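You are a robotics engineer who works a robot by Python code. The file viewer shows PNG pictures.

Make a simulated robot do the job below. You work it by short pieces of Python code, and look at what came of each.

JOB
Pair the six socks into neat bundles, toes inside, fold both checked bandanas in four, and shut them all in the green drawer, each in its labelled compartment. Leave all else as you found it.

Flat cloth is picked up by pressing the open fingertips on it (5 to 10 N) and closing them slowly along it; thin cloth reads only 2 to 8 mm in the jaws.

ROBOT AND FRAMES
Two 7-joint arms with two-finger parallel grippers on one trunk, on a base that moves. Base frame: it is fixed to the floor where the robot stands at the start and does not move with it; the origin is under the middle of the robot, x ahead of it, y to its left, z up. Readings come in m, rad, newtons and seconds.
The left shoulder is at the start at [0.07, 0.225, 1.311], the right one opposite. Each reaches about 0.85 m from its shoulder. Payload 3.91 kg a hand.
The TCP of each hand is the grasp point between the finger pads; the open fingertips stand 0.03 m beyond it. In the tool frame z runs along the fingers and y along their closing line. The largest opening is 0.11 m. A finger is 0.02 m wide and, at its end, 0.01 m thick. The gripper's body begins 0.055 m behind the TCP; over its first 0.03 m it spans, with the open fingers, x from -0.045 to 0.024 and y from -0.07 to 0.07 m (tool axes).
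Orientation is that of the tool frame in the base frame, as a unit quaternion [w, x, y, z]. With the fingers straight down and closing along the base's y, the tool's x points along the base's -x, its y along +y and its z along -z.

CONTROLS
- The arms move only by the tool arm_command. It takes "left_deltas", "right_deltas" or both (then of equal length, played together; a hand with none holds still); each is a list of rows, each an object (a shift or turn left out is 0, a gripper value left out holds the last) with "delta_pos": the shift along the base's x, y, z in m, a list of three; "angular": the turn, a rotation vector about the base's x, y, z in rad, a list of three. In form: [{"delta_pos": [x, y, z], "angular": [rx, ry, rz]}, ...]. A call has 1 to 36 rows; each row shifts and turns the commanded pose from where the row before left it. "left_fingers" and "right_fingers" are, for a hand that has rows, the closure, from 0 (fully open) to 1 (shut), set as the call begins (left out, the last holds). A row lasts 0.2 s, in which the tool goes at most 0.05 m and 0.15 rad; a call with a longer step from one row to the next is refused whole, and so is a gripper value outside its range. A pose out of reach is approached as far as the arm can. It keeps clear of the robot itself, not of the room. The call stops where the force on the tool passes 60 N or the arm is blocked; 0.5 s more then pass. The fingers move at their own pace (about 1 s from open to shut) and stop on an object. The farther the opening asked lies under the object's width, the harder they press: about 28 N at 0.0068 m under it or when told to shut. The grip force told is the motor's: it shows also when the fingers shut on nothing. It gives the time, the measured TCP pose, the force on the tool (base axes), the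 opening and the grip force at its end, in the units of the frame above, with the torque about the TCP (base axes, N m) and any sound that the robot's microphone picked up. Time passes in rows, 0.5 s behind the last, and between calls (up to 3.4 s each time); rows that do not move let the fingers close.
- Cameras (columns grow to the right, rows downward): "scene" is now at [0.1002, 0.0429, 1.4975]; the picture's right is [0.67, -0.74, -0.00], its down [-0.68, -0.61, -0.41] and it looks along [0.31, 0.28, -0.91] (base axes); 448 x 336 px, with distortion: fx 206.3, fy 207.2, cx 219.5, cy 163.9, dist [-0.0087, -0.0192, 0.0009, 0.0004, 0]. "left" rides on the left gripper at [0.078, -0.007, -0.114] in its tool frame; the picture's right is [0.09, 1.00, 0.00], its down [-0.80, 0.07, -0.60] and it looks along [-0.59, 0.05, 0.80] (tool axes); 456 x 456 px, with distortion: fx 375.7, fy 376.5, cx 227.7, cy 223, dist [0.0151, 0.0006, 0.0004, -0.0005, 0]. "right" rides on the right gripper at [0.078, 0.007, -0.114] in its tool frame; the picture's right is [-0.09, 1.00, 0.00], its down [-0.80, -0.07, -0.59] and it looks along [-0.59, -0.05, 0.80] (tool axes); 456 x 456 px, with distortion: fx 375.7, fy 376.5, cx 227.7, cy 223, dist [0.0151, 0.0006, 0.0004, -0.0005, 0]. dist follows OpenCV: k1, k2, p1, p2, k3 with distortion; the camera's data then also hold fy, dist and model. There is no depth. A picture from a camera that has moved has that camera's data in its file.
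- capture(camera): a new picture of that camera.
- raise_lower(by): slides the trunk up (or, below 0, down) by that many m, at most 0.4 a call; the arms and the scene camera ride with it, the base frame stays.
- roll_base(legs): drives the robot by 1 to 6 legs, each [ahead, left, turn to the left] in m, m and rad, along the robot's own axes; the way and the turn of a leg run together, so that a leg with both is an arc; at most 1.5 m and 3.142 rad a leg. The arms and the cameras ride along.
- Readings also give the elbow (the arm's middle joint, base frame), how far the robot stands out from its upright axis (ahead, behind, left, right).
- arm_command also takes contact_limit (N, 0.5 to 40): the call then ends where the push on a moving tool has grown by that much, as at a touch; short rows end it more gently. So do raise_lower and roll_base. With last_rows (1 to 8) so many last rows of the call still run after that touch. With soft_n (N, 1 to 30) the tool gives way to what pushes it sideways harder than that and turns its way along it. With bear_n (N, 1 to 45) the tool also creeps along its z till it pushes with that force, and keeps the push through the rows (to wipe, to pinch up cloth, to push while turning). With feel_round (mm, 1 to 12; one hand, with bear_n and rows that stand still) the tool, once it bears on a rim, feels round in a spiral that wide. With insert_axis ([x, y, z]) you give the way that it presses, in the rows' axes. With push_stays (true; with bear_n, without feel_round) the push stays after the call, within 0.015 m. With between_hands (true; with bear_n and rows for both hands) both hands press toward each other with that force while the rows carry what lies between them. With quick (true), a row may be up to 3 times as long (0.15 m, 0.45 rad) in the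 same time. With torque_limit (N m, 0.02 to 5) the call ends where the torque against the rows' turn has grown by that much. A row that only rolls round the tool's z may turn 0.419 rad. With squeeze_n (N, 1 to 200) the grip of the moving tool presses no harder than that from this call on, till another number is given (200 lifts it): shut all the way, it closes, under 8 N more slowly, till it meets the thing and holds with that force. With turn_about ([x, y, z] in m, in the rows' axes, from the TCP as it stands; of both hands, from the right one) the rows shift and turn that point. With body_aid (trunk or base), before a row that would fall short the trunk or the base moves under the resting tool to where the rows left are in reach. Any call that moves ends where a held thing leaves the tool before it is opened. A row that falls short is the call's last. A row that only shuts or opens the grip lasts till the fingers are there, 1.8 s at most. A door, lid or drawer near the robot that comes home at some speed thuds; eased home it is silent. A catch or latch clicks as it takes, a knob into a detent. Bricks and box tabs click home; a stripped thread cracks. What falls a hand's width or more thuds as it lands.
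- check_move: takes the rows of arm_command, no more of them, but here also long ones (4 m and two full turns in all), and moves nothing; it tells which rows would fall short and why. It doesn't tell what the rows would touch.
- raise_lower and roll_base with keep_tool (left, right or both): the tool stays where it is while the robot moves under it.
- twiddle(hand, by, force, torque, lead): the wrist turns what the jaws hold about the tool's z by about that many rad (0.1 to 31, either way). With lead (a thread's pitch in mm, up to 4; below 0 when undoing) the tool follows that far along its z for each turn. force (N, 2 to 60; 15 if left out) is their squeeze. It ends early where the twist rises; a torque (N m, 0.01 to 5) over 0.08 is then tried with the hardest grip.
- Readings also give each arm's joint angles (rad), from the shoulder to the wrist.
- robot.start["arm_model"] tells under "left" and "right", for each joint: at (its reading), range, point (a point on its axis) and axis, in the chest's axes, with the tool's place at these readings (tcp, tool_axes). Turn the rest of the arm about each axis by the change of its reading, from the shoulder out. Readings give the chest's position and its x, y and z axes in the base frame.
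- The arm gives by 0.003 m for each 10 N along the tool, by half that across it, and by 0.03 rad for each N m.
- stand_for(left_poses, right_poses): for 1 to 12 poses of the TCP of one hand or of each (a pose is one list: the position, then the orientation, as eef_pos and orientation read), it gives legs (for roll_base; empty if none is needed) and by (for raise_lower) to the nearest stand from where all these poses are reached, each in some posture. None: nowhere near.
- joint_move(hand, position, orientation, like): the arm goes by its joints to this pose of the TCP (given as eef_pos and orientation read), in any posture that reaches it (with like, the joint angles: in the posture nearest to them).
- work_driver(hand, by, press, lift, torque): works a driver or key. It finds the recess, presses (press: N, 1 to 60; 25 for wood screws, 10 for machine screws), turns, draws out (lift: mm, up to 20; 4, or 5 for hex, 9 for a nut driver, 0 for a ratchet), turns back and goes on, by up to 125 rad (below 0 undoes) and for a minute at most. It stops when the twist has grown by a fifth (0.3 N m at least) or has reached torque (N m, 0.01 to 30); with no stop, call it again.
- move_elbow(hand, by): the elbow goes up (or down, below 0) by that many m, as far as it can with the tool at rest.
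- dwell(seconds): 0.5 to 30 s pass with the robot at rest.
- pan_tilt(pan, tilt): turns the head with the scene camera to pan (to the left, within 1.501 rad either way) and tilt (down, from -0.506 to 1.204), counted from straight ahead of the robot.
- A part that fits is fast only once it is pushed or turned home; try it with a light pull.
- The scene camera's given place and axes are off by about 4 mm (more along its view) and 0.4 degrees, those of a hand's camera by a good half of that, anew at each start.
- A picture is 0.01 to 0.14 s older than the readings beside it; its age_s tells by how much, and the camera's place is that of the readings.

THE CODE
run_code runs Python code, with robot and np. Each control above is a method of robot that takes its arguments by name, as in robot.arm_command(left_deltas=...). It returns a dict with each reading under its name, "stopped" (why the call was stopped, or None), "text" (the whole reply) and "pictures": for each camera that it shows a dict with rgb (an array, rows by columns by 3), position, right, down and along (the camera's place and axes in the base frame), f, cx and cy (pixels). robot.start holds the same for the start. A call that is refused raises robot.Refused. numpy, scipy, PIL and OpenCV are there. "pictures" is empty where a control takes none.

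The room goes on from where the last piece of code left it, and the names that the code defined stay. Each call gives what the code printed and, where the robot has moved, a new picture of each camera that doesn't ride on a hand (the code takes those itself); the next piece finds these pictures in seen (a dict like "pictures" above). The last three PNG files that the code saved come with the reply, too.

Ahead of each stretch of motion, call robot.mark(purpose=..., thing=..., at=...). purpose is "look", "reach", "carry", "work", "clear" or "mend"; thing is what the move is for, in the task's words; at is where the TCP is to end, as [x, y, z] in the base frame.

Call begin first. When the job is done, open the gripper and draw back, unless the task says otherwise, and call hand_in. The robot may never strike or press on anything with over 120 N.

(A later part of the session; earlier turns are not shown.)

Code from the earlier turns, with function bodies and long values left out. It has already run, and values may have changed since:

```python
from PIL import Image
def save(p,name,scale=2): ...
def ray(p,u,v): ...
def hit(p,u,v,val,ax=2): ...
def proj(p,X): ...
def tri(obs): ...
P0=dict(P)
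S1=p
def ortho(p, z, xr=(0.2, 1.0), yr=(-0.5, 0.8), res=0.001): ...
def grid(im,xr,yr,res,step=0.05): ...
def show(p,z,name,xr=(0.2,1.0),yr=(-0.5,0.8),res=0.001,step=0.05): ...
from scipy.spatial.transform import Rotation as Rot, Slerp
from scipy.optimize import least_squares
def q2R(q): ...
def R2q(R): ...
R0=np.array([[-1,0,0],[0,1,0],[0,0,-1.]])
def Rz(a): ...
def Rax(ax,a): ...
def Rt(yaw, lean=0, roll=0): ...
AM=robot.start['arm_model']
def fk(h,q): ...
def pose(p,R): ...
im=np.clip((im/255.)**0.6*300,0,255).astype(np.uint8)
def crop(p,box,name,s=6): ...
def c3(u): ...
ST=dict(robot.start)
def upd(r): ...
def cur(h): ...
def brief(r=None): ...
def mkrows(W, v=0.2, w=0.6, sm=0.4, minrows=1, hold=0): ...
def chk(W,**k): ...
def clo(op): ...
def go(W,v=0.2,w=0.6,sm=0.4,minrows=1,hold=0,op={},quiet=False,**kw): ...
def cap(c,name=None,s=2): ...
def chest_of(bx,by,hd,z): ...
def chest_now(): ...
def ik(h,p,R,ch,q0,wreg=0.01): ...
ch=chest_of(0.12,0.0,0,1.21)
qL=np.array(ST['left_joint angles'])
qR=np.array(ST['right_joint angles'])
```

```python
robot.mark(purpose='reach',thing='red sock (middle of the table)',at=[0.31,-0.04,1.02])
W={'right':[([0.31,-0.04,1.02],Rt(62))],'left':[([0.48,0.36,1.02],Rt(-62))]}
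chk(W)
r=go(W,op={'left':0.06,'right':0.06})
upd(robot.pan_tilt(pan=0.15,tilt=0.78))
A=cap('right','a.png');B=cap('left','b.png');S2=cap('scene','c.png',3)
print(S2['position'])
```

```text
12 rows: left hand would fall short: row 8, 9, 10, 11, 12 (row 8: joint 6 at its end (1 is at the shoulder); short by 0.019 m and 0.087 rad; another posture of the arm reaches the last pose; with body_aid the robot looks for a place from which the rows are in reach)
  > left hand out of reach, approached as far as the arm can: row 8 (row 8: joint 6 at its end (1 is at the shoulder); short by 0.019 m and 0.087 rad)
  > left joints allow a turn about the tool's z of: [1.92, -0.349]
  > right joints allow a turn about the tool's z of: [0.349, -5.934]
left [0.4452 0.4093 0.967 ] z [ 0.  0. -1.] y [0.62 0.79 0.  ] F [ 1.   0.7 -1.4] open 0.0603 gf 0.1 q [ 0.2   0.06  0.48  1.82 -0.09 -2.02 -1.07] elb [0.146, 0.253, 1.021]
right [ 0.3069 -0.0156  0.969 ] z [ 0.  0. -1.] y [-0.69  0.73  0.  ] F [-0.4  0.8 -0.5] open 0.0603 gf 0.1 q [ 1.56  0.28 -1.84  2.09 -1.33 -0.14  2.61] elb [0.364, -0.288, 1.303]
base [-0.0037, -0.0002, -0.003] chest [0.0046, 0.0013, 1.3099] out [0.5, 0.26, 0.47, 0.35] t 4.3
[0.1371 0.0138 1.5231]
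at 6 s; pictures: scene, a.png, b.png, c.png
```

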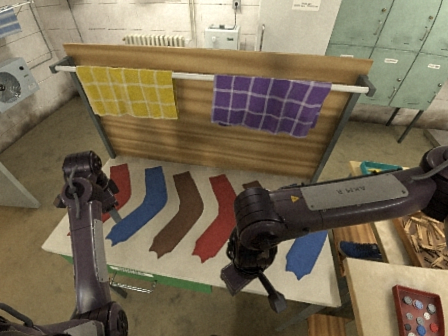

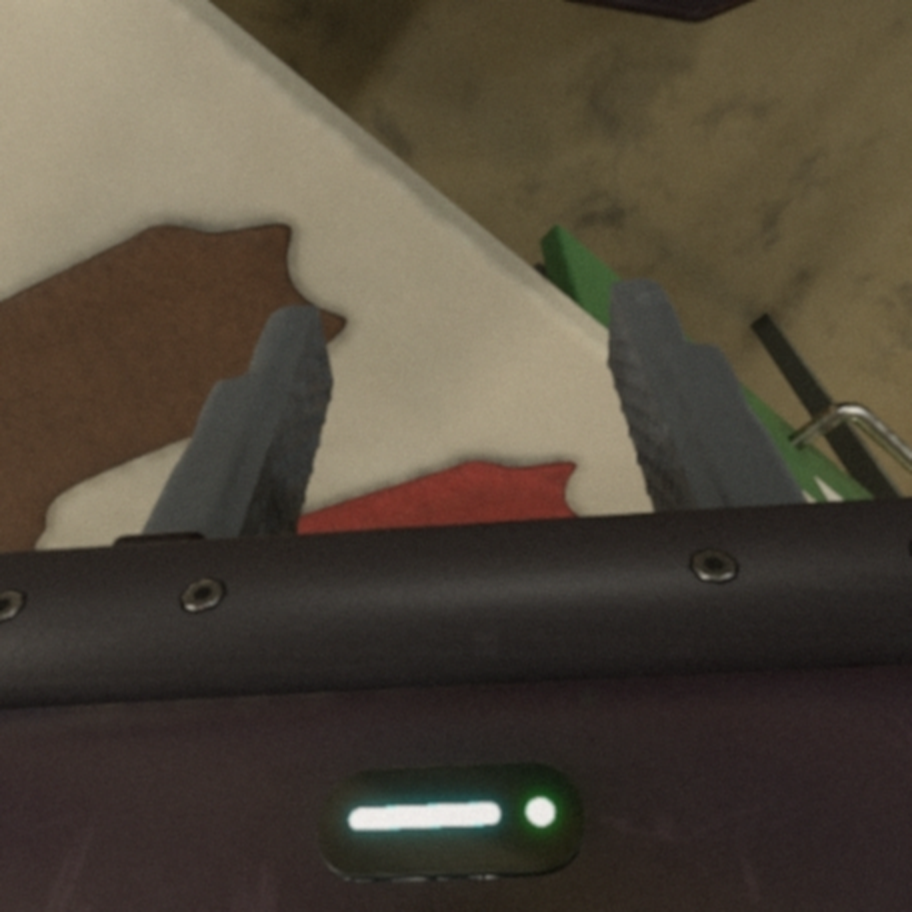

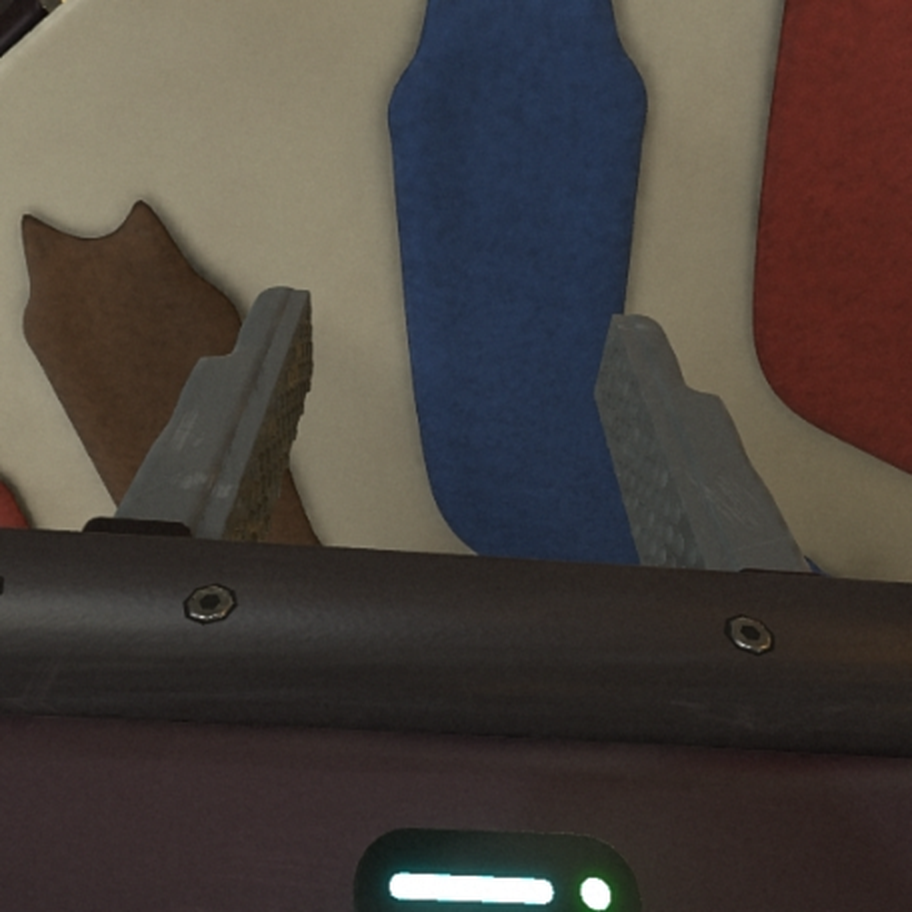

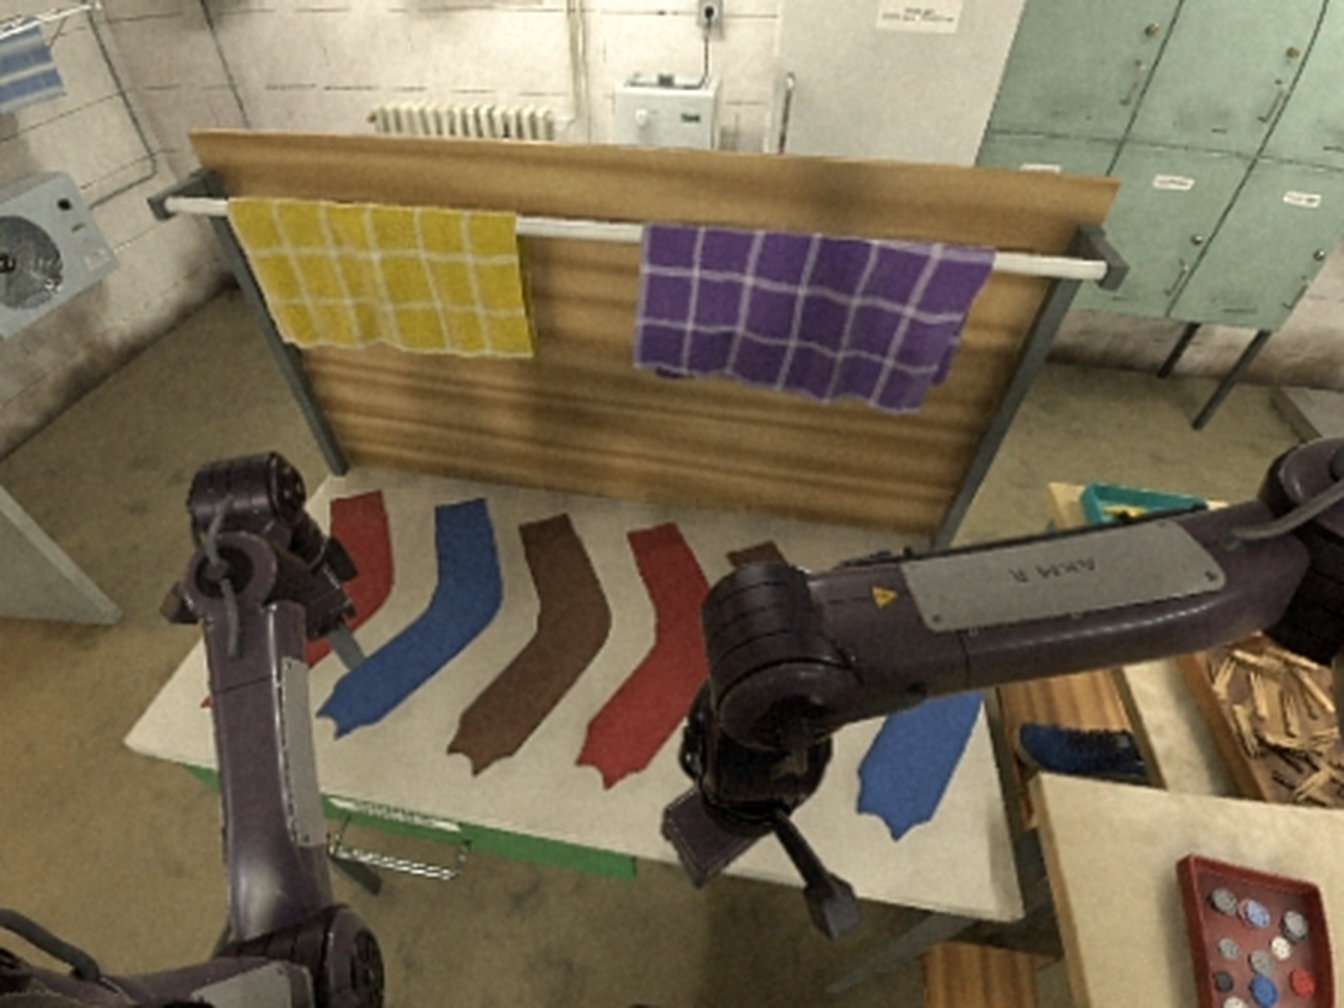

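```python
def c2(u): return (u+0.5)/2-0.5
def O(p,u,v,s): return (p,(u+0.5)/s-0.5,(v+0.5)/s-0.5)
print('N1 toe',tri([O(B,24,215,2),O(S2,475,774,3)]),tri([O(B,141,201,2),O(S2,446,751,3)]))
print('R2 toe',tri([O(A,575,463,2),O(S2,607,788,3)]))
print('handle',tri([O(A,848,408,2),O(S2,452,875,3)]),tri([O(A,797,440,2),O(S2,468,843,3)]))
print('drawer BR',tri([O(A,556,226,2),O(S2,634,880,3),O(P0['right'],551,209,2)]))
for z in [0.1,0.2,0.3,0.4]:
    print(z,[hit(A,c2(u),c2(v),z).round(3) for u,v in[(565,0),(700,20),(750,0)]])
print('legs',hit(A,c2(760),c2(320),0),hit(S2,c3(375),c3(890),0),hit(S2,c3(835),c3(988),0))
for z in [0.7,0.75,0.8]: print('side table',hit(S2,c3(1030),c3(773),z),hit(S2,c3(1090),c3(1007),z))
print('bench',hit(S2,c3(925),c3(945),0.45),hit(S2,c3(925),c3(1005),0.45), hit(S2,c3(925),c3(945),0.35))
crop(S2,(50,235,230,320),'a.png',7)
show(S2,0.795,'b.png',xr=(0.1,0.9))
```

```text
N1 toe (array([0.3754, 0.2623, 0.8009]), [0.0008125502334847733, 0.0008125502334848515]) (array([0.3948, 0.3043, 0.8031]), [0.00048800220241212647, 0.0004880022024120091])
R2 toe (array([0.3788, 0.109 , 0.8117]), [0.0015190506563637657, 0.0015190506563637668])
handle (array([0.2966, 0.2844, 0.6963]), [0.001520992715050143, 0.0015209927150501273]) (array([0.3307, 0.2764, 0.7008]), [0.0007339071132238167, 0.0007339071132237405])
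drawer BR (array([0.3306, 0.0764, 0.6665]), [0.0007400788712695986, 0.002858119919563718, 0.0031413027233889324])
0.1 [array([0.251, 0.098, 0.1  ]), array([0.17 , 0.232, 0.1  ]), array([0.122, 0.261, 0.1  ])]
0.2 [array([0.25 , 0.081, 0.2  ]), array([0.178, 0.202, 0.2  ]), array([0.135, 0.228, 0.2  ])]
0.3 [array([0.25 , 0.065, 0.3  ]), array([0.185, 0.172, 0.3  ]), array([0.147, 0.195, 0.3  ])]
0.4 [array([0.249, 0.048, 0.4  ]), array([0.193, 0.142, 0.4  ]), array([0.16 , 0.162, 0.4  ])]
legs [0.3792 0.6597 0.    ] [0.374  0.6649 0.    ] [ 0.3516 -0.3013  0.    ]
side table [ 0.5164 -0.4193  0.7   ] [ 0.2677 -0.4251  0.7   ]
side table [ 0.4934 -0.3929  0.75  ] [ 0.2597 -0.3984  0.75  ]
side table [ 0.4703 -0.3666  0.8   ] [ 0.2518 -0.3718  0.8   ]
bench [ 0.3563 -0.3383  0.45  ] [ 0.2849 -0.3297  0.45  ] [ 0.3768 -0.3711  0.35  ]
at 6 s; pictures: a.png, b.png
```

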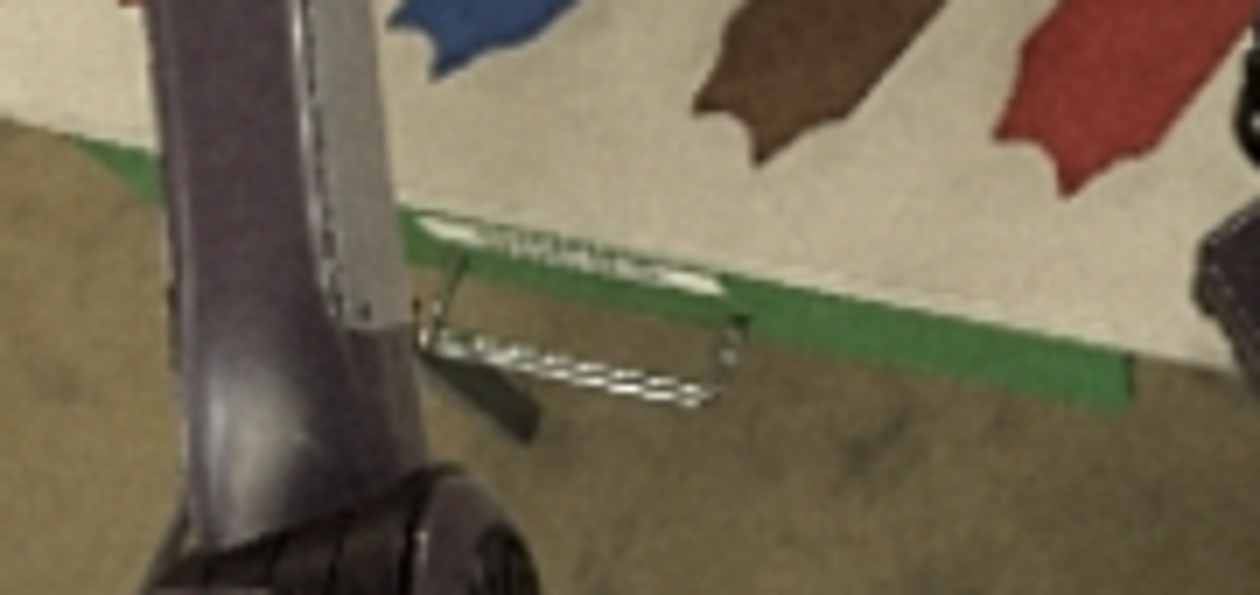

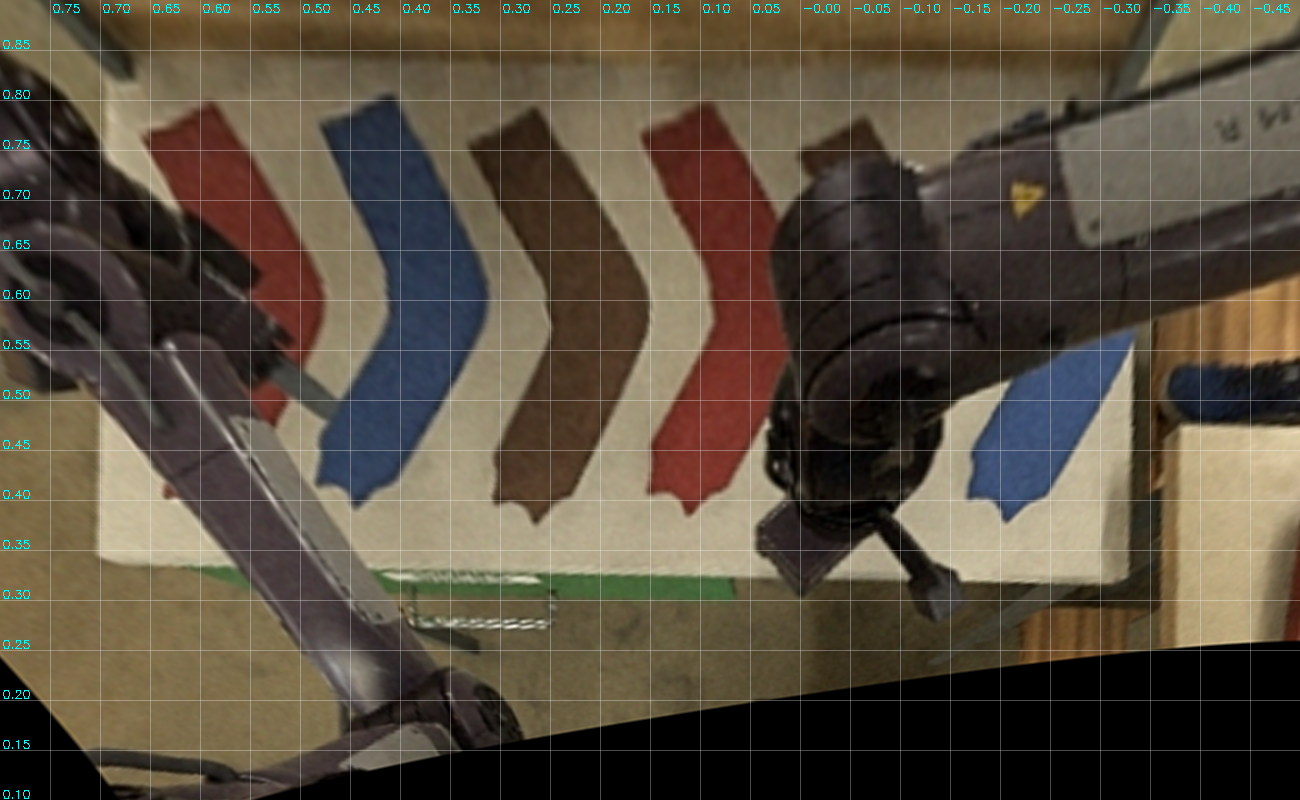

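```python
def sweep(h,p,R,ch,n=60):
    lo,hi=np.array(AM[h]['range']).T;rng=np.random.default_rng(0);res=[]
    for i in range(n):
        q,e,a,pts=ik(h,p,R,ch,rng.uniform(lo,hi)*np.array([1,.6,1,1,1,1,1]),0.002)
        if e<0.001 and a<0.3: res.append((pts[3][2],np.minimum(q-lo,hi-q).min(),q,pts[3]))
    res.sort(key=lambda r:r[0]);last=None
    for z,m,q,e in res:
        if last is None or np.abs(q-last).max()>0.25: print('  ',e.round(2),round(m,2),q.round(2));last=q
ch=chest_of(0.12,0.0,-20,1.31)
for h,p,R in [('right',[0.435,0.105,0.83],Rt(62)),('right',[0.435,0.105,0.95],Rt(62)),('left',[0.755,0.105,0.83],Rt(-62)),('left',[0.755,0.105,0.95],Rax([0,1,0],-35)@Rt(-62))]:
    print(h,p,R[:,2].round(2));sweep(h,p,R,ch,40)
xr=(0.35,0.85);yr=(-0.02,0.70)
for p,n in[(S2,'a.png'),(S1,'b.png'),(P0['scene'],'c.png')]: show(p,0.802,n,xr,yr,0.0005,0.05)
```

```text
right [0.435, 0.105, 0.83] [ 0.  0. -1.]
   [ 0.19 -0.16  1.03] 0.12 [ 0.12 -0.28 -1.16  1.29  0.09 -1.6  -0.34]
   [ 0.19 -0.16  1.03] 0.12 [ 0.13 -0.28 -1.12  1.29 -0.16 -1.6  -0.13]
   [ 0.2  -0.16  1.03] 0.11 [ 0.15 -0.3  -1.06  1.26 -0.49 -1.59  0.14]
   [ 0.19 -0.15  1.03] 0.09 [ 0.12 -0.32 -1.23  1.25  0.54 -1.59 -0.72]
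   [ 0.21 -0.15  1.04] 0.08 [ 0.18 -0.32 -1.02  1.21 -0.73 -1.58  0.35]
   [ 0.19 -0.12  1.04] 0.0 [ 0.11 -0.4  -1.26  1.15  0.96 -1.56 -1.11]
   [ 0.24 -0.15  1.05] 0.03 [ 0.29 -0.37 -1.01  1.08 -1.16 -1.51  0.78]
   [ 0.29 -0.16  1.08] 0.0 [ 0.52 -0.4  -1.22  0.96 -1.42 -1.21  1.2 ]
right [0.435, 0.105, 0.95] [ 0.  0. -1.]
   [ 0.2  -0.14  1.04] 0.07 [ 0.14 -0.33 -1.13  1.56 -0.04 -1.92 -0.25]
   [ 0.21 -0.16  1.04] 0.08 [ 0.21 -0.31 -1.23  1.55  0.29 -1.92 -0.46]
   [ 0.19 -0.13  1.04] 0.03 [ 0.08 -0.37 -1.03  1.54 -0.35 -1.93 -0.04]
left [0.755, 0.105, 0.83] [ 0.  0. -1.]
   [0.4  0.16 1.04] 0.44 [ 0.39  0.07  0.16  1.16  0.04 -1.56 -0.95]
   [0.4  0.16 1.04] 0.45 [ 0.41  0.05  0.13  1.15  0.31 -1.56 -1.18]
   [0.41 0.14 1.05] 0.42 [ 0.47  0.02  0.1   1.07  0.74 -1.53 -1.58]
   [0.45 0.2  1.07] 0.33 [ 0.54  0.25  0.12  0.92 -1.13 -1.4   0.16]
   [0.49 0.24 1.12] 0.12 [ 0.71  0.45 -0.41  0.8  -1.34 -0.95  0.6 ]
   [0.47 0.05 1.14] 0.13 [ 0.91 -0.25  0.97  0.81  1.34 -0.71 -2.58]
   [0.52 0.25 1.16] 0.17 [ 0.93  0.58 -1.04  0.83 -1.3  -0.47  0.87]
   [0.49 0.04 1.17] 0.12 [ 1.06 -0.28  1.33  0.84  1.28 -0.41 -2.74]
   [0.54 0.25 1.21] 0.32 [ 1.18  0.62 -1.64  0.91 -1.15 -0.07  1.13]
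   [0.51 0.03 1.22] 0.0 [ 1.28 -0.27  1.86  0.93  1.12 -0.02 -3.  ]
   [0.55 0.25 1.23] 0.4 [ 1.27  0.61 -1.85  0.95 -1.07  0.05  1.23]
   [0.53 0.05 1.27] 0.0 [ 1.46 -0.19  2.29  1.03  0.87  0.26  3.  ]
   [0.57 0.21 1.29] 0.01 [ 1.56  0.47 -2.55  1.09 -0.64  0.39  1.66]
   [0.54 0.07 1.29] 0.0 [ 1.57 -0.09  2.57  1.09  0.63  0.39  2.78]
   [0.57 0.21 1.29] 0.0 [ 1.57  0.46 -2.57  1.09 -0.63  0.4   1.67]
left [0.755, 0.105, 0.95] [ 0.57  0.   -0.82]
   [0.32 0.2  1.01] 0.49 [ 0.07  0.09  0.01  1.81  0.42 -1.28 -1.15]
   [0.32 0.24 1.02] 0.64 [ 0.05  0.24  0.01  1.82 -0.07 -1.3  -0.61]
   [0.32 0.05 1.05] 0.0 [ 0.29 -0.4   0.33  1.74  0.97 -1.02 -2.16]
   [0.38 0.32 1.07] 0.64 [ 0.17  0.58 -0.14  1.77 -0.83 -1.19  0.36]
   [0.42 0.35 1.11] 0.51 [ 0.32  0.78 -0.38  1.75 -0.96 -1.06  0.71]
   [0.47 0.37 1.19] 0.52 [ 0.76  1.02 -1.    1.75 -0.95 -0.85  1.1 ]
   [0.48 0.37 1.22] 0.55 [ 0.97  1.05 -1.27  1.75 -0.92 -0.78  1.21]
   [0.51 0.36 1.28] 0.62 [ 1.38  1.04 -1.79  1.76 -0.84 -0.67  1.38]
   [0.54 0.3  1.37] 0.0 [ 1.93  0.77 -2.57  1.79 -0.62 -0.48  1.74]
   [0.54 0.28 1.39] 0.0 [-1.15  2.47  0.46  1.8  -0.55 -0.44  1.82]
at 6 s; pictures: a.png, b.png, c.png
```

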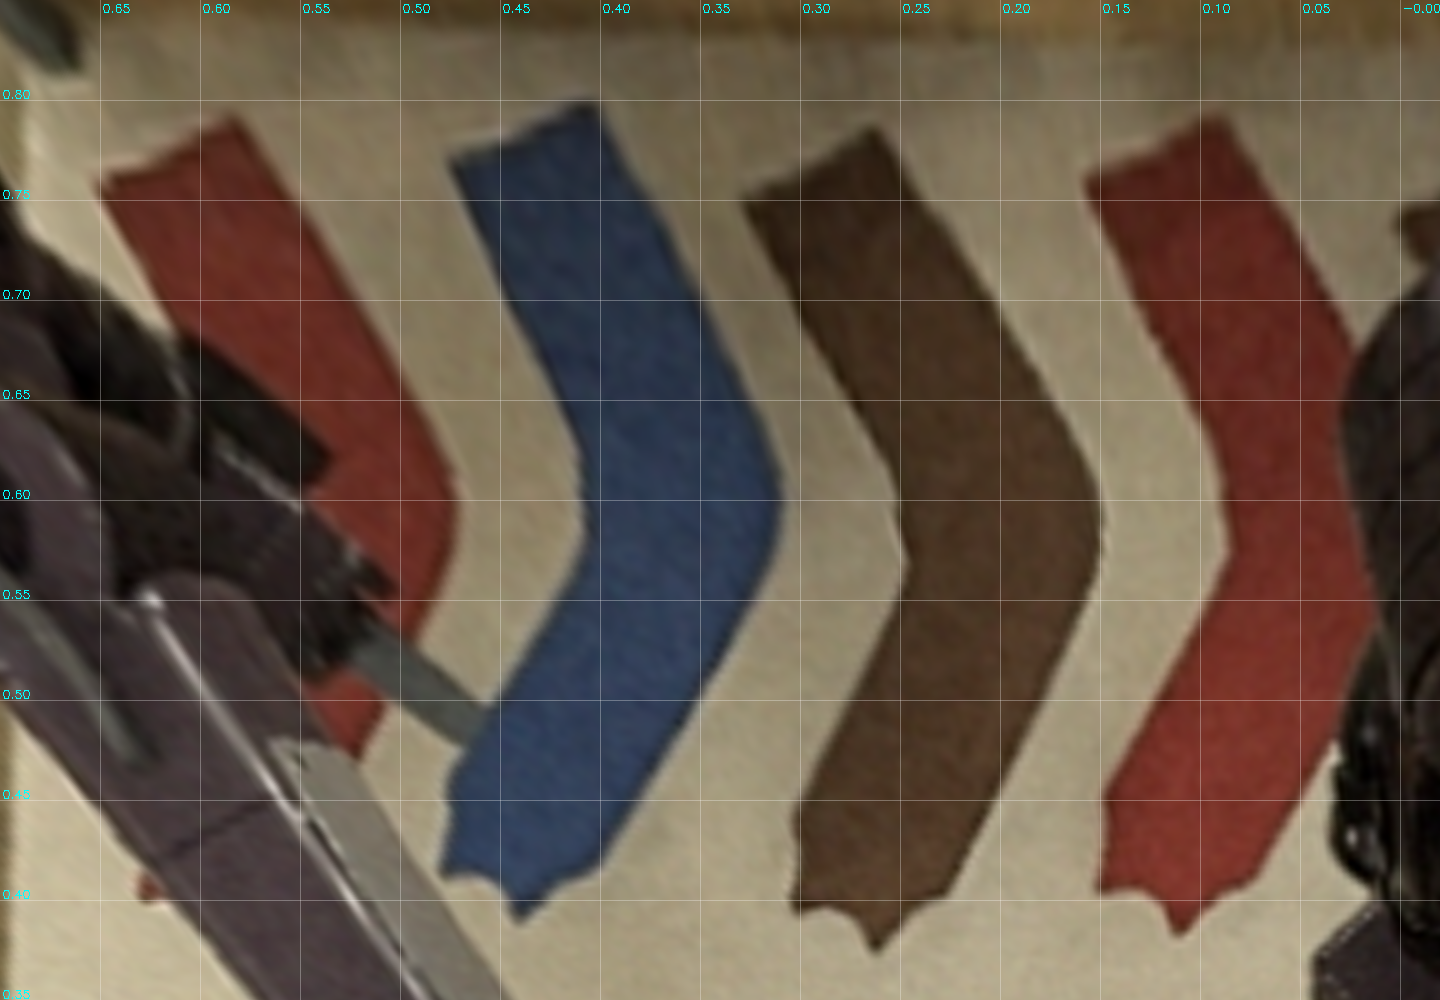

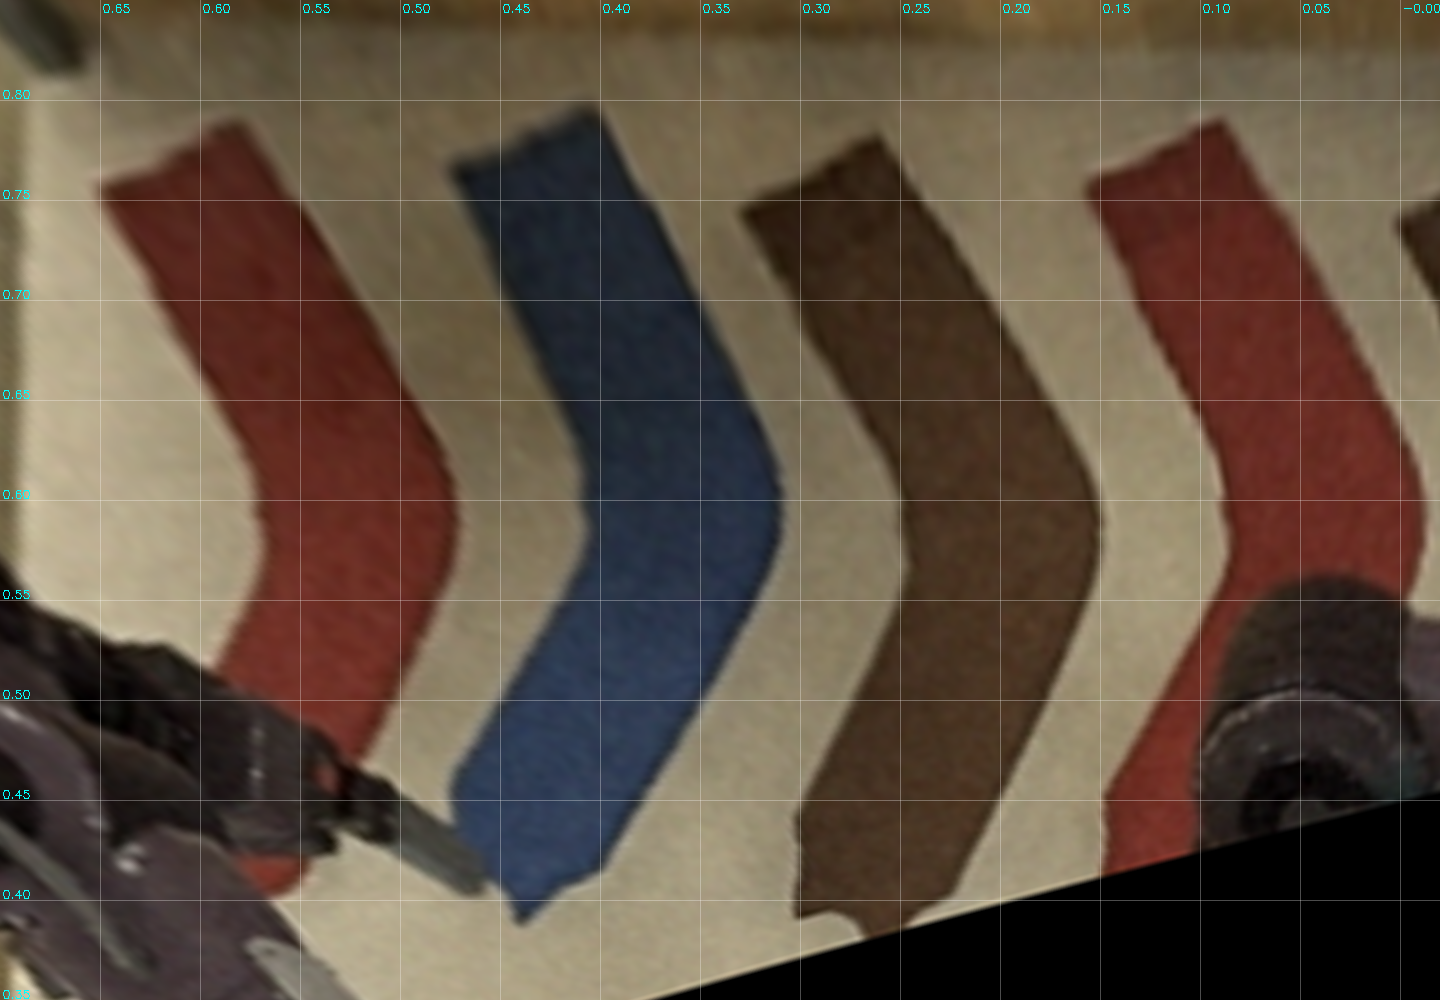

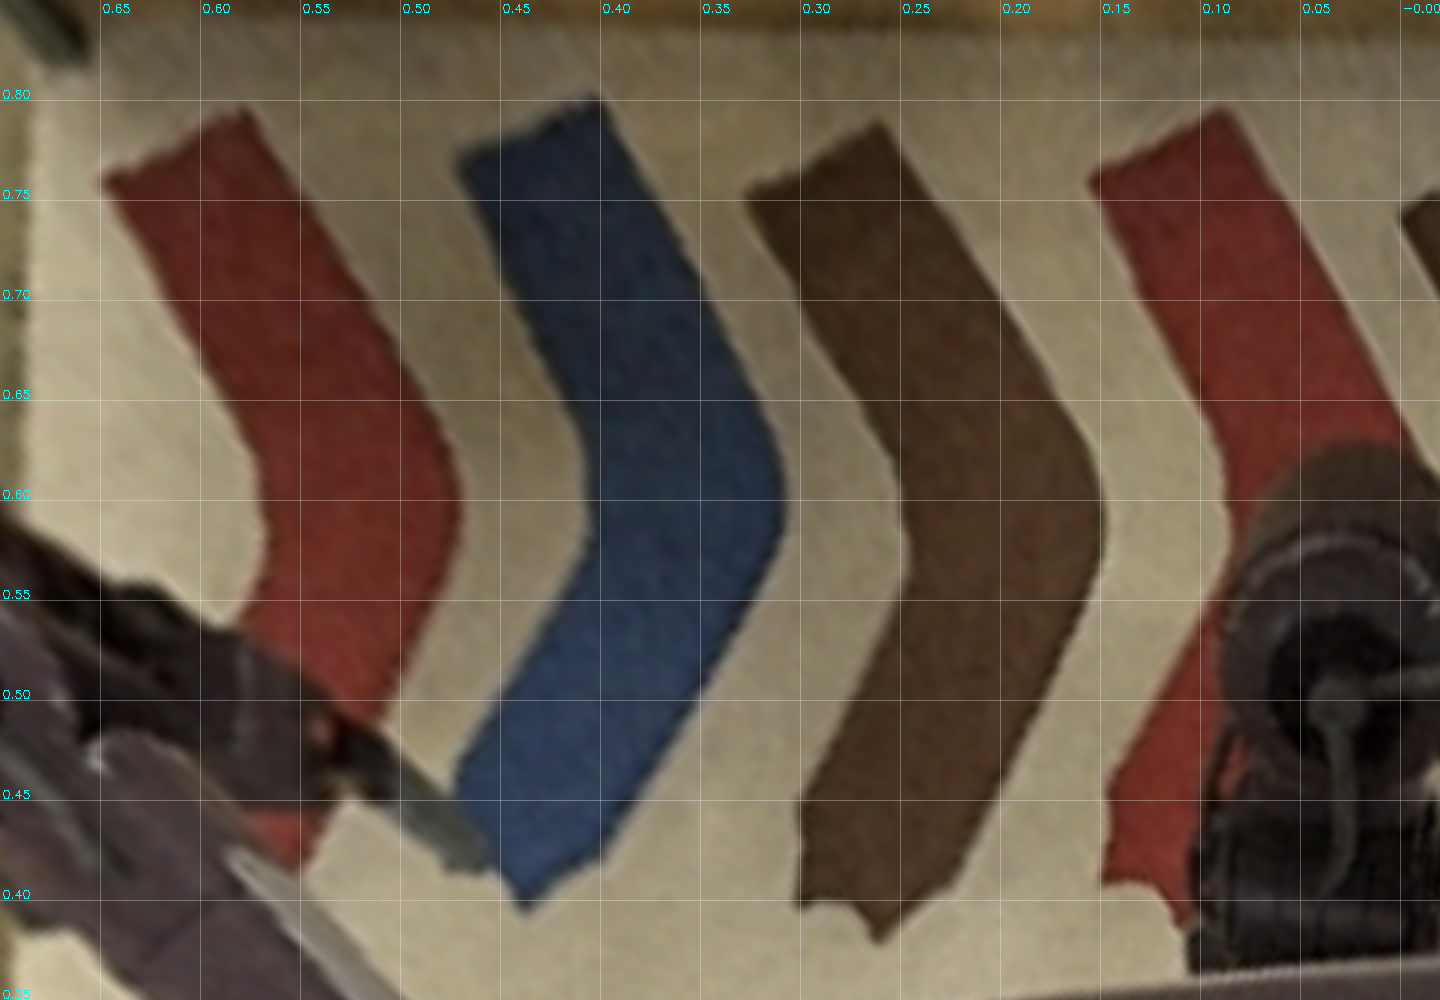

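```python
def ok(rows):
    r=robot.check_move(**rows); t=r['text']
    if 'fall short' in t or 'every row is in reach' not in t:
        print('CHECK:',t); return False
    return True
def go(W,v=0.2,w=0.6,sm=0.4,minrows=1,hold=0,op={},quiet=False,check=True,**kw):
    rows,ab=mkrows(W,v,w,sm,minrows,hold)
    if check and not ok(rows): raise RuntimeError('not moved')
    for h,o in op.items(): kw[h+'_fingers']=clo(o)
    r=upd(robot.arm_command(**rows,**kw))
    if not quiet or r.get('stopped'): brief(r)
    if r.get('stopped') and 'contact_limit' not in kw: raise RuntimeError('stopped')
    return r
def leg_to(x,y,hd):
    bx,by,th=ST['robot x, y, heading'];d=np.radians(hd)-th
    v=(Rz(-np.degrees(th))@np.array([x-bx,y-by,0]))[:2]
    if abs(d)>1e-4:
        M=np.array([[np.sin(d),-(1-np.cos(d))],[1-np.cos(d),np.sin(d)]])/d; v=np.linalg.solve(M,v)
    return [float(v[0]),float(v[1]),float(d)]
def roll(x,y,hd,quiet=False,**kw):
    r=upd(robot.roll_base(legs=[leg_to(x,y,hd)],**kw))
    if not quiet or r.get('stopped'): brief(r)
    return r
def before(p,R,B):
    # the pose now that becomes (p,R) once the base stands at B
    bx,by,th=ST['robot x, y, heading'];M=Rz(np.degrees(th)-B[2])
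    return M@(np.array(p)-[B[0],B[1],0])+[bx,by,0],M@R
def Ry(a): return Rax([0,1,0],-a)   # fingers swing toward +x
Bs=(0.13,-0.01,18)
ch=chest_of(*Bs,1.31)
qn=np.array([0.2,0.1,-0.1,1.6,0,-1.4,1.3])
for h,p,R,q in [('right',[0.741,0.105,0.832],Rt(-62),qn),('right',[0.71,0.105,0.935],Ry(30)@Rt(-62),qn),('left',[0.431,0.11,0.832],Rt(61),np.array([0,0,-0.6,1.6,0,-1.7,1.3])),('left',[0.40,0.11,0.935],Ry(12)@Rt(61),np.array([0,0,-0.6,1.6,0,-1.7,1.3]))]:
    s=ik(h,p,R,ch,q);print(h,s[0].round(2),round(s[1],4),round(s[2],1),s[3][3].round(3))
pr,Rr=before([0.70,0.10,0.91],Ry(22)@Rt(-62),Bs);pl,Rl=before([0.431,0.11,0.885],Rt(61),Bs)
s=ik('right',pr,Rr,chest_now(),qn);print(pr,pl,s[:3])
robot.mark(purpose='reach',thing='red sock cuff',at=[float(v) for v in pr])
r=upd(robot.joint_move(hand='right',position=pr.tolist(),orientation=R2q(Rr),like=s[0].tolist()));brief(r)
chk({'left':[(pl,Rl)]})
```

```text
right [ 0.68 -0.18 -0.2   0.72  0.12 -1.42  1.55] 0.0 0.0 [ 0.442 -0.083  1.094]
right [ 0.45  0.15 -0.76  1.51  0.37 -1.47  1.76] 0.0 0.0 [ 0.416 -0.187  1.048]
left [-0.15  0.13 -0.69  1.85  0.05 -1.65  1.4 ] 0.0 0.0 [0.096 0.242 1.013]
left [-0.17  0.35 -0.82  2.27  0.02 -1.72  1.62] 0.0 0.0 [0.071 0.303 1.026]
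[ 0.5722 -0.0735  0.91  ] [0.3197 0.0199 0.885 ] (array([ 0.3964,  0.073 , -0.6265,  1.4574,  0.2879, -1.5045,  1.7142]), np.float64(1.0619679061986955e-05), np.float64(0.008932993114774353))
left [0.4456 0.4091 0.967 ] z [ 0.  0. -1.] y [0.62 0.79 0.  ] F [ 1.1  0.1 -2.1] open 0.0603 gf 0.1 q [ 0.2   0.06  0.48  1.82 -0.09 -2.02 -1.07] elb [0.147, 0.253, 1.021]
right [ 0.5721 -0.0736  0.9096] z [ 0.35 -0.12 -0.93] y [0.92 0.19 0.33] F [-1.5  0.5  2. ] open 0.0603 gf 0.1 q [ 0.39  0.08 -0.62  1.48  0.28 -1.51  1.72] elb [0.1981, -0.238, 1.038]
base [-0.0037, -0.0002, -0.003] chest [0.0048, 0.0013, 1.3098] out [0.62, 0.26, 0.47, 0.31] t 8.5
14 rows: left hand would fall short: row 4, 5, 6, 7, 8, 9, 10, 11, 12, 13, 14 (row 4: the arm would meet the robot's body; short by 0.023 m and 0.07 rad; another posture of the arm reaches the last pose; with body_aid the robot looks for a place from which the rows are in reach)
at 9 s; pictures: scene
```

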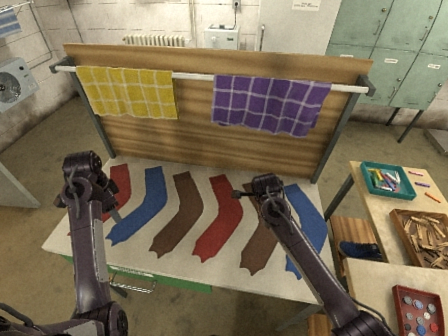

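```python
S3=seen['scene']
show(S3,0.802,'a.png',(0.33,0.85),(-0.36,0.36),0.0005,0.05)
sweep('left',pl,Rl,chest_now(),50)
print()
sweep('left',[0.40,0.11,0.935],Ry(12)@Rt(61),ch,40)
print()
sweep('left',[0.431,0.11,0.832],Rt(61),ch,40)
for mid in [[0.46,0.2,0.90],[0.45,0.3,0.87],[0.5,0.25,0.87]]:
    chk({'left':[(mid,Rt(0)),(pl,Rl)]})
```

```text
[0.03 0.23 1.01] 0.2 [-0.18  0.04 -0.58  1.97 -0.28 -1.81  1.59]
   [0.07 0.26 1.01] 0.2 [-0.07  0.18 -0.8   1.97  0.32 -1.81  1.25]
   [0.03 0.22 1.01] 0.19 [-0.19  0.02 -0.56  1.97 -0.34 -1.81  1.63]
   [0.07 0.27 1.01] 0.19 [-0.05  0.19 -0.83  1.97  0.39 -1.82  1.21]
   [0.02 0.2  1.01] 0.18 [-0.21 -0.05 -0.47  1.96 -0.58 -1.83  1.76]
   [0.1  0.28 1.02] 0.16 [ 0.05  0.23 -0.96  1.95  0.69 -1.84  1.04]
   [0.02 0.19 1.02] 0.16 [-0.22 -0.09 -0.43  1.95 -0.69 -1.84  1.83]
   [0.1  0.28 1.02] 0.15 [ 0.08  0.24 -1.    1.94  0.78 -1.85  0.99]
   [0.02 0.17 1.02] 0.13 [-0.23 -0.17 -0.35  1.92 -0.91 -1.87  1.94]
   [0.13 0.29 1.02] 0.11 [ 0.17  0.27 -1.11  1.91  1.01 -1.89  0.87]
   [0.33 0.3  1.18] 0.0 [ 1.1   0.34 -1.64  1.84 -1.47 -0.49 -2.48]
   [0.35 0.29 1.23] 0.2 [ 1.33  0.29 -1.89  1.87 -1.26 -0.34 -2.4 ]
   [0.37 0.26 1.3 ] 0.42 [ 1.57  0.17 -2.15  1.91 -1.02 -0.18 -2.28]

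   [0.05 0.24 1.02] 0.26 [-0.3   0.16 -0.58  2.25 -0.58 -1.74  1.91]
   [0.05 0.2  1.02] 0.23 [-0.35  0.03 -0.47  2.23 -0.89 -1.77  2.05]
   [0.07 0.3  1.03] 0.25 [-0.17  0.35 -0.82  2.27  0.   -1.72  1.62]
   [0.12 0.35 1.04] 0.26 [ 0.06  0.47 -1.12  2.25  0.61 -1.74  1.33]
   [0.15 0.36 1.04] 0.23 [ 0.21  0.49 -1.29  2.23  0.91 -1.78  1.19]
   [0.21 0.38 1.07] 0.15 [ 0.47  0.48 -1.56  2.19  1.31 -1.86  1.03]
   [0.36 0.4  1.22] 0.0 [ 1.26  0.37 -1.76  2.17 -1.47 -0.62 -2.15]
   [0.39 0.37 1.3 ] 0.27 [ 1.56  0.26 -2.03  2.2  -1.2  -0.48 -2.07]

   [0.1  0.21 1.01] 0.33 [-0.17  0.   -0.47  1.8  -0.74 -1.68  1.95]
   [0.11 0.26 1.01] 0.34 [-0.07  0.16 -0.85  1.82  0.59 -1.67  1.03]
   [0.1  0.22 1.01] 0.34 [-0.18  0.04 -0.51  1.82 -0.58 -1.67  1.84]
   [0.11 0.25 1.01] 0.34 [-0.09  0.16 -0.82  1.83  0.5  -1.66  1.09]
   [0.1  0.22 1.01] 0.35 [-0.18  0.06 -0.54  1.83 -0.46 -1.66  1.76]
   [0.09 0.24 1.01] 0.35 [-0.16  0.12 -0.67  1.85 -0.02 -1.65  1.45]
   [0.14 0.26 1.01] 0.3 [ 0.03  0.16 -1.    1.76  1.07 -1.71  0.69]
   [0.11 0.19 1.01] 0.3 [-0.16 -0.07 -0.38  1.76 -1.08 -1.71  2.19]
   [0.31 0.37 1.12] 0.02 [ 0.84  0.34 -1.5   1.68 -1.44 -0.69 -2.7 ]
   [0.35 0.38 1.17] 0.19 [ 1.08  0.32 -1.78  1.72 -1.27 -0.51 -2.59]
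   [0.4  0.35 1.25] 0.42 [ 1.38  0.18 -2.14  1.77 -1.01 -0.29 -2.41]
14 rows: left hand would fall short: row 4, 5, 6, 7, 8, 9, 10, 11, 12, 13, 14 (row 4: the arm would meet the robot's body; short by 0.033 m and 0.105 rad; another posture of the arm reaches the last pose; with body_aid the robot looks for a place from which the rows are in reach)
16 rows: left hand would fall short: row 5, 7, 8, 9, 10, 11, 12, 13, 14, 15, 16 (row 5: the arm would meet the robot's body; short by 0.016 m and 0.07 rad; another posture of the arm reaches the last pose; with body_aid the robot looks for a place from which the rows are in reach)
15 rows: left hand would fall short: row 4, 6, 7, 8, 9, 10, 11, 12, 13, 14, 15 (row 4: the arm would meet the robot's body; short by 0.012 m and 0.035 rad; another posture of the arm reaches the last pose; with body_aid the robot looks for a place from which the rows are in reach)
at 9 s; pictures: scene, a.png
```

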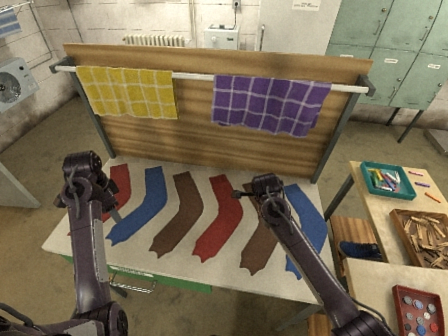

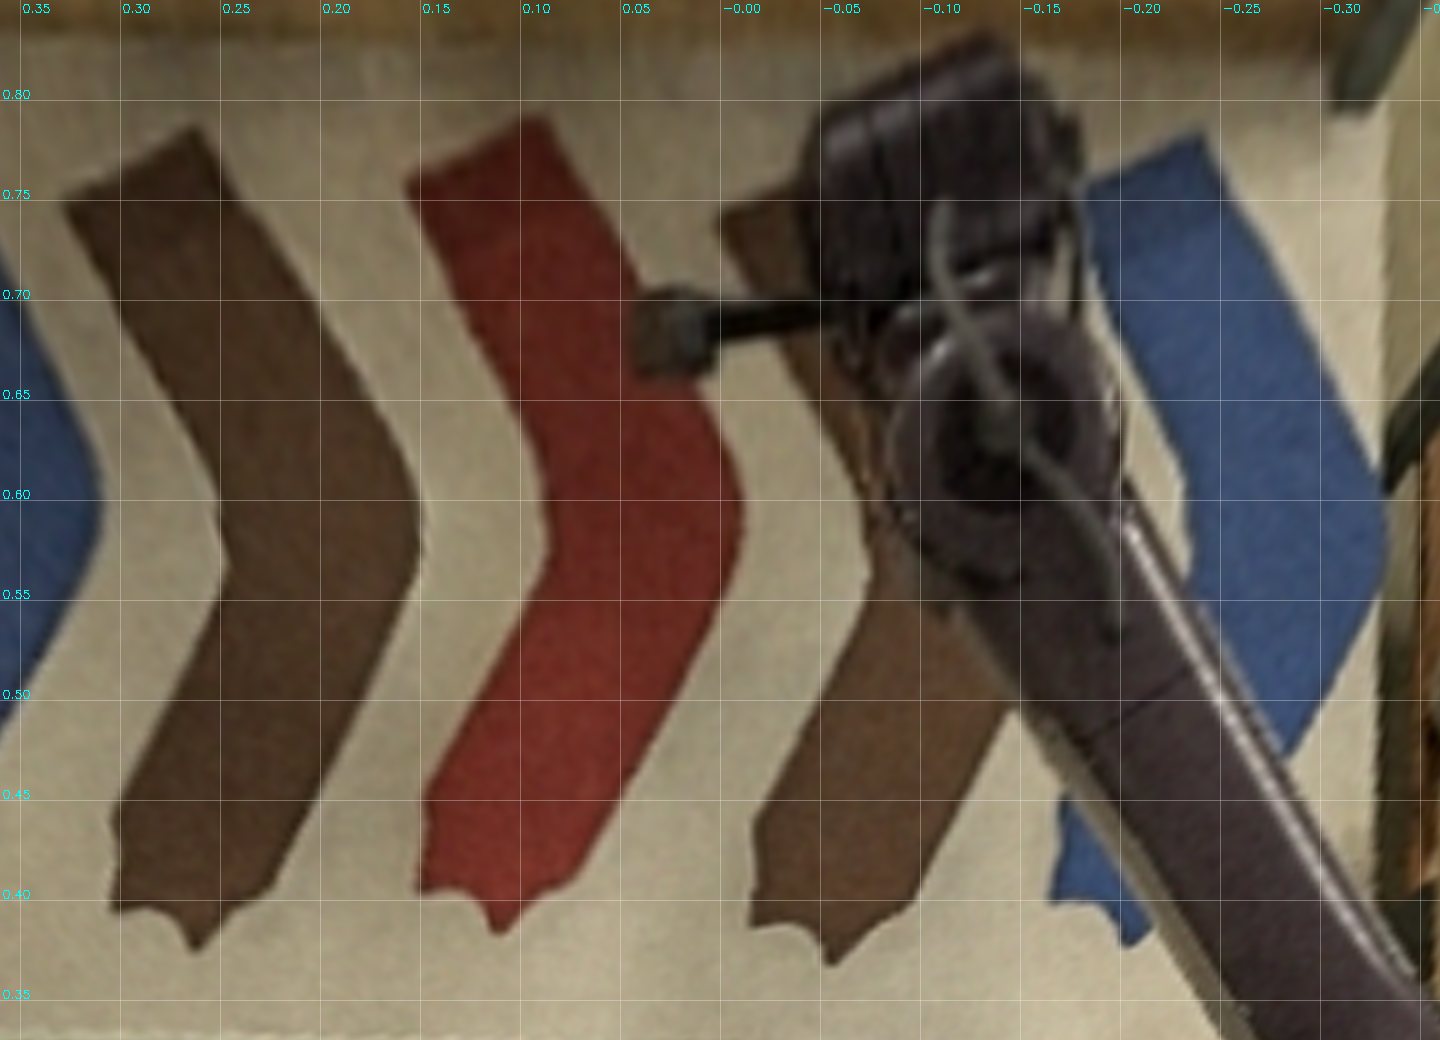

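```python
def rawchk(h,wps):
    p,R=cur(h);rows=[]
    for q,S in wps:
        q=np.array(q,float);rows.append({'delta_pos':(q-p).tolist(),'angular':Rot.from_matrix(S@R.T).as_rotvec().tolist()});p,R=q,S
    return robot.check_move(**{h+'_deltas':rows})['text']
for z in [0.62,0.70,0.8]:
  for az in [-15,-35,-55,-75,-90]:
    d=np.array([np.cos(np.radians(az)),np.sin(np.radians(az)),0])
    R=Rt(az+180 if az<-60 else az+180)
    R=Rt(az+90)
    rs=np.arange(0.36,0.08,-0.02)
    wps=[([0.42,-0.3,0.80],Rt(0)),(d*0.38+[0,0,z],R)]+[(d*r_+[0,0,z],R) for r_ in rs]
    t=rawchk('right',wps)
    import re
    m=re.search(r'\(row (\d+): ([^;]*);',t)
    print(z,az,(round(rs[int(m.group(1))-3],2) if int(m.group(1))>2 else m.group(1),m.group(2)) if m else t)
```

```text
0.62 -15 every row is in reach
0.62 -35 every row is in reach
0.62 -55 every row is in reach
0.62 -75 every row is in reach
0.62 -90 (np.float64(0.1), "the arm would meet the robot's body")
0.7 -15 every row is in reach
0.7 -35 every row is in reach
0.7 -55 every row is in reach
0.7 -75 every row is in reach
0.7 -90 (np.float64(0.1), "the arm would meet the robot's body")
0.8 -15 every row is in reach
0.8 -35 every row is in reach
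0.8 -55 every row is in reach
0.8 -75 every row is in reach
0.8 -90 (np.float64(0.1), "the arm would meet the robot's body")
at 9 s; pictures: scene
```

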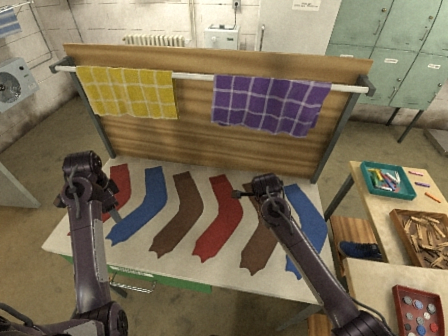

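```python
robot.mark(purpose='reach',thing='red sock toe',at=[float(v) for v in pl])
r=upd(robot.joint_move(hand='left',position=pl.tolist(),orientation=R2q(Rl),like=[0.05,0.23,-0.96,1.95,0.69,-1.84,1.04]));brief(r)
robot.mark(purpose='reach',thing='red sock (middle of the table)',at=[0.431,0.11,0.885])
r=roll(*Bs)
A=cap('left','a.png');B=cap('right','b.png')
```

```text
left [0.32   0.0199 0.8853] z [-0. -0. -1.] y [-0.68  0.73  0.  ] F [ 0.5  0.4 -1.5] open 0.0603 gf 0.1 q [ 0.04  0.24 -0.96  1.96  0.68 -1.84  1.06] elb [0.094, 0.279, 1.015]
right [ 0.572  -0.0745  0.9098] z [ 0.36 -0.12 -0.93] y [0.92 0.19 0.33] F [-1.6  0.6  1.3] open 0.0603 gf 0.1 q [ 0.39  0.08 -0.62  1.48  0.28 -1.51  1.72] elb [0.1981, -0.238, 1.038]
base [-0.0037, -0.0002, -0.003] chest [0.0041, 0.0001, 1.3098] out [0.62, 0.26, 0.35, 0.31] t 12.1
left [0.4313 0.1106 0.8853] z [-0. -0. -1.] y [-0.88  0.48  0.  ] F [ 1.5  0.4 -1.5] open 0.0603 gf 0.1 q [ 0.04  0.24 -0.96  1.96  0.68 -1.84  1.06] elb [0.135, 0.286, 1.015]
right [0.7001 0.1003 0.9098] z [ 0.37  0.   -0.93] y [0.82 0.47 0.33] F [-1.3 -0.9  0.2] open 0.0603 gf 0.1 q [ 0.39  0.08 -0.62  1.48  0.28 -1.51  1.72] elb [0.397, -0.172, 1.038]
base [0.1334, -0.0038, 0.32] chest [0.1377, -0.0074, 1.3098] out [0.62, 0.26, 0.35, 0.31] t 14.2
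at 14 s; pictures: scene, a.png, b.png
```

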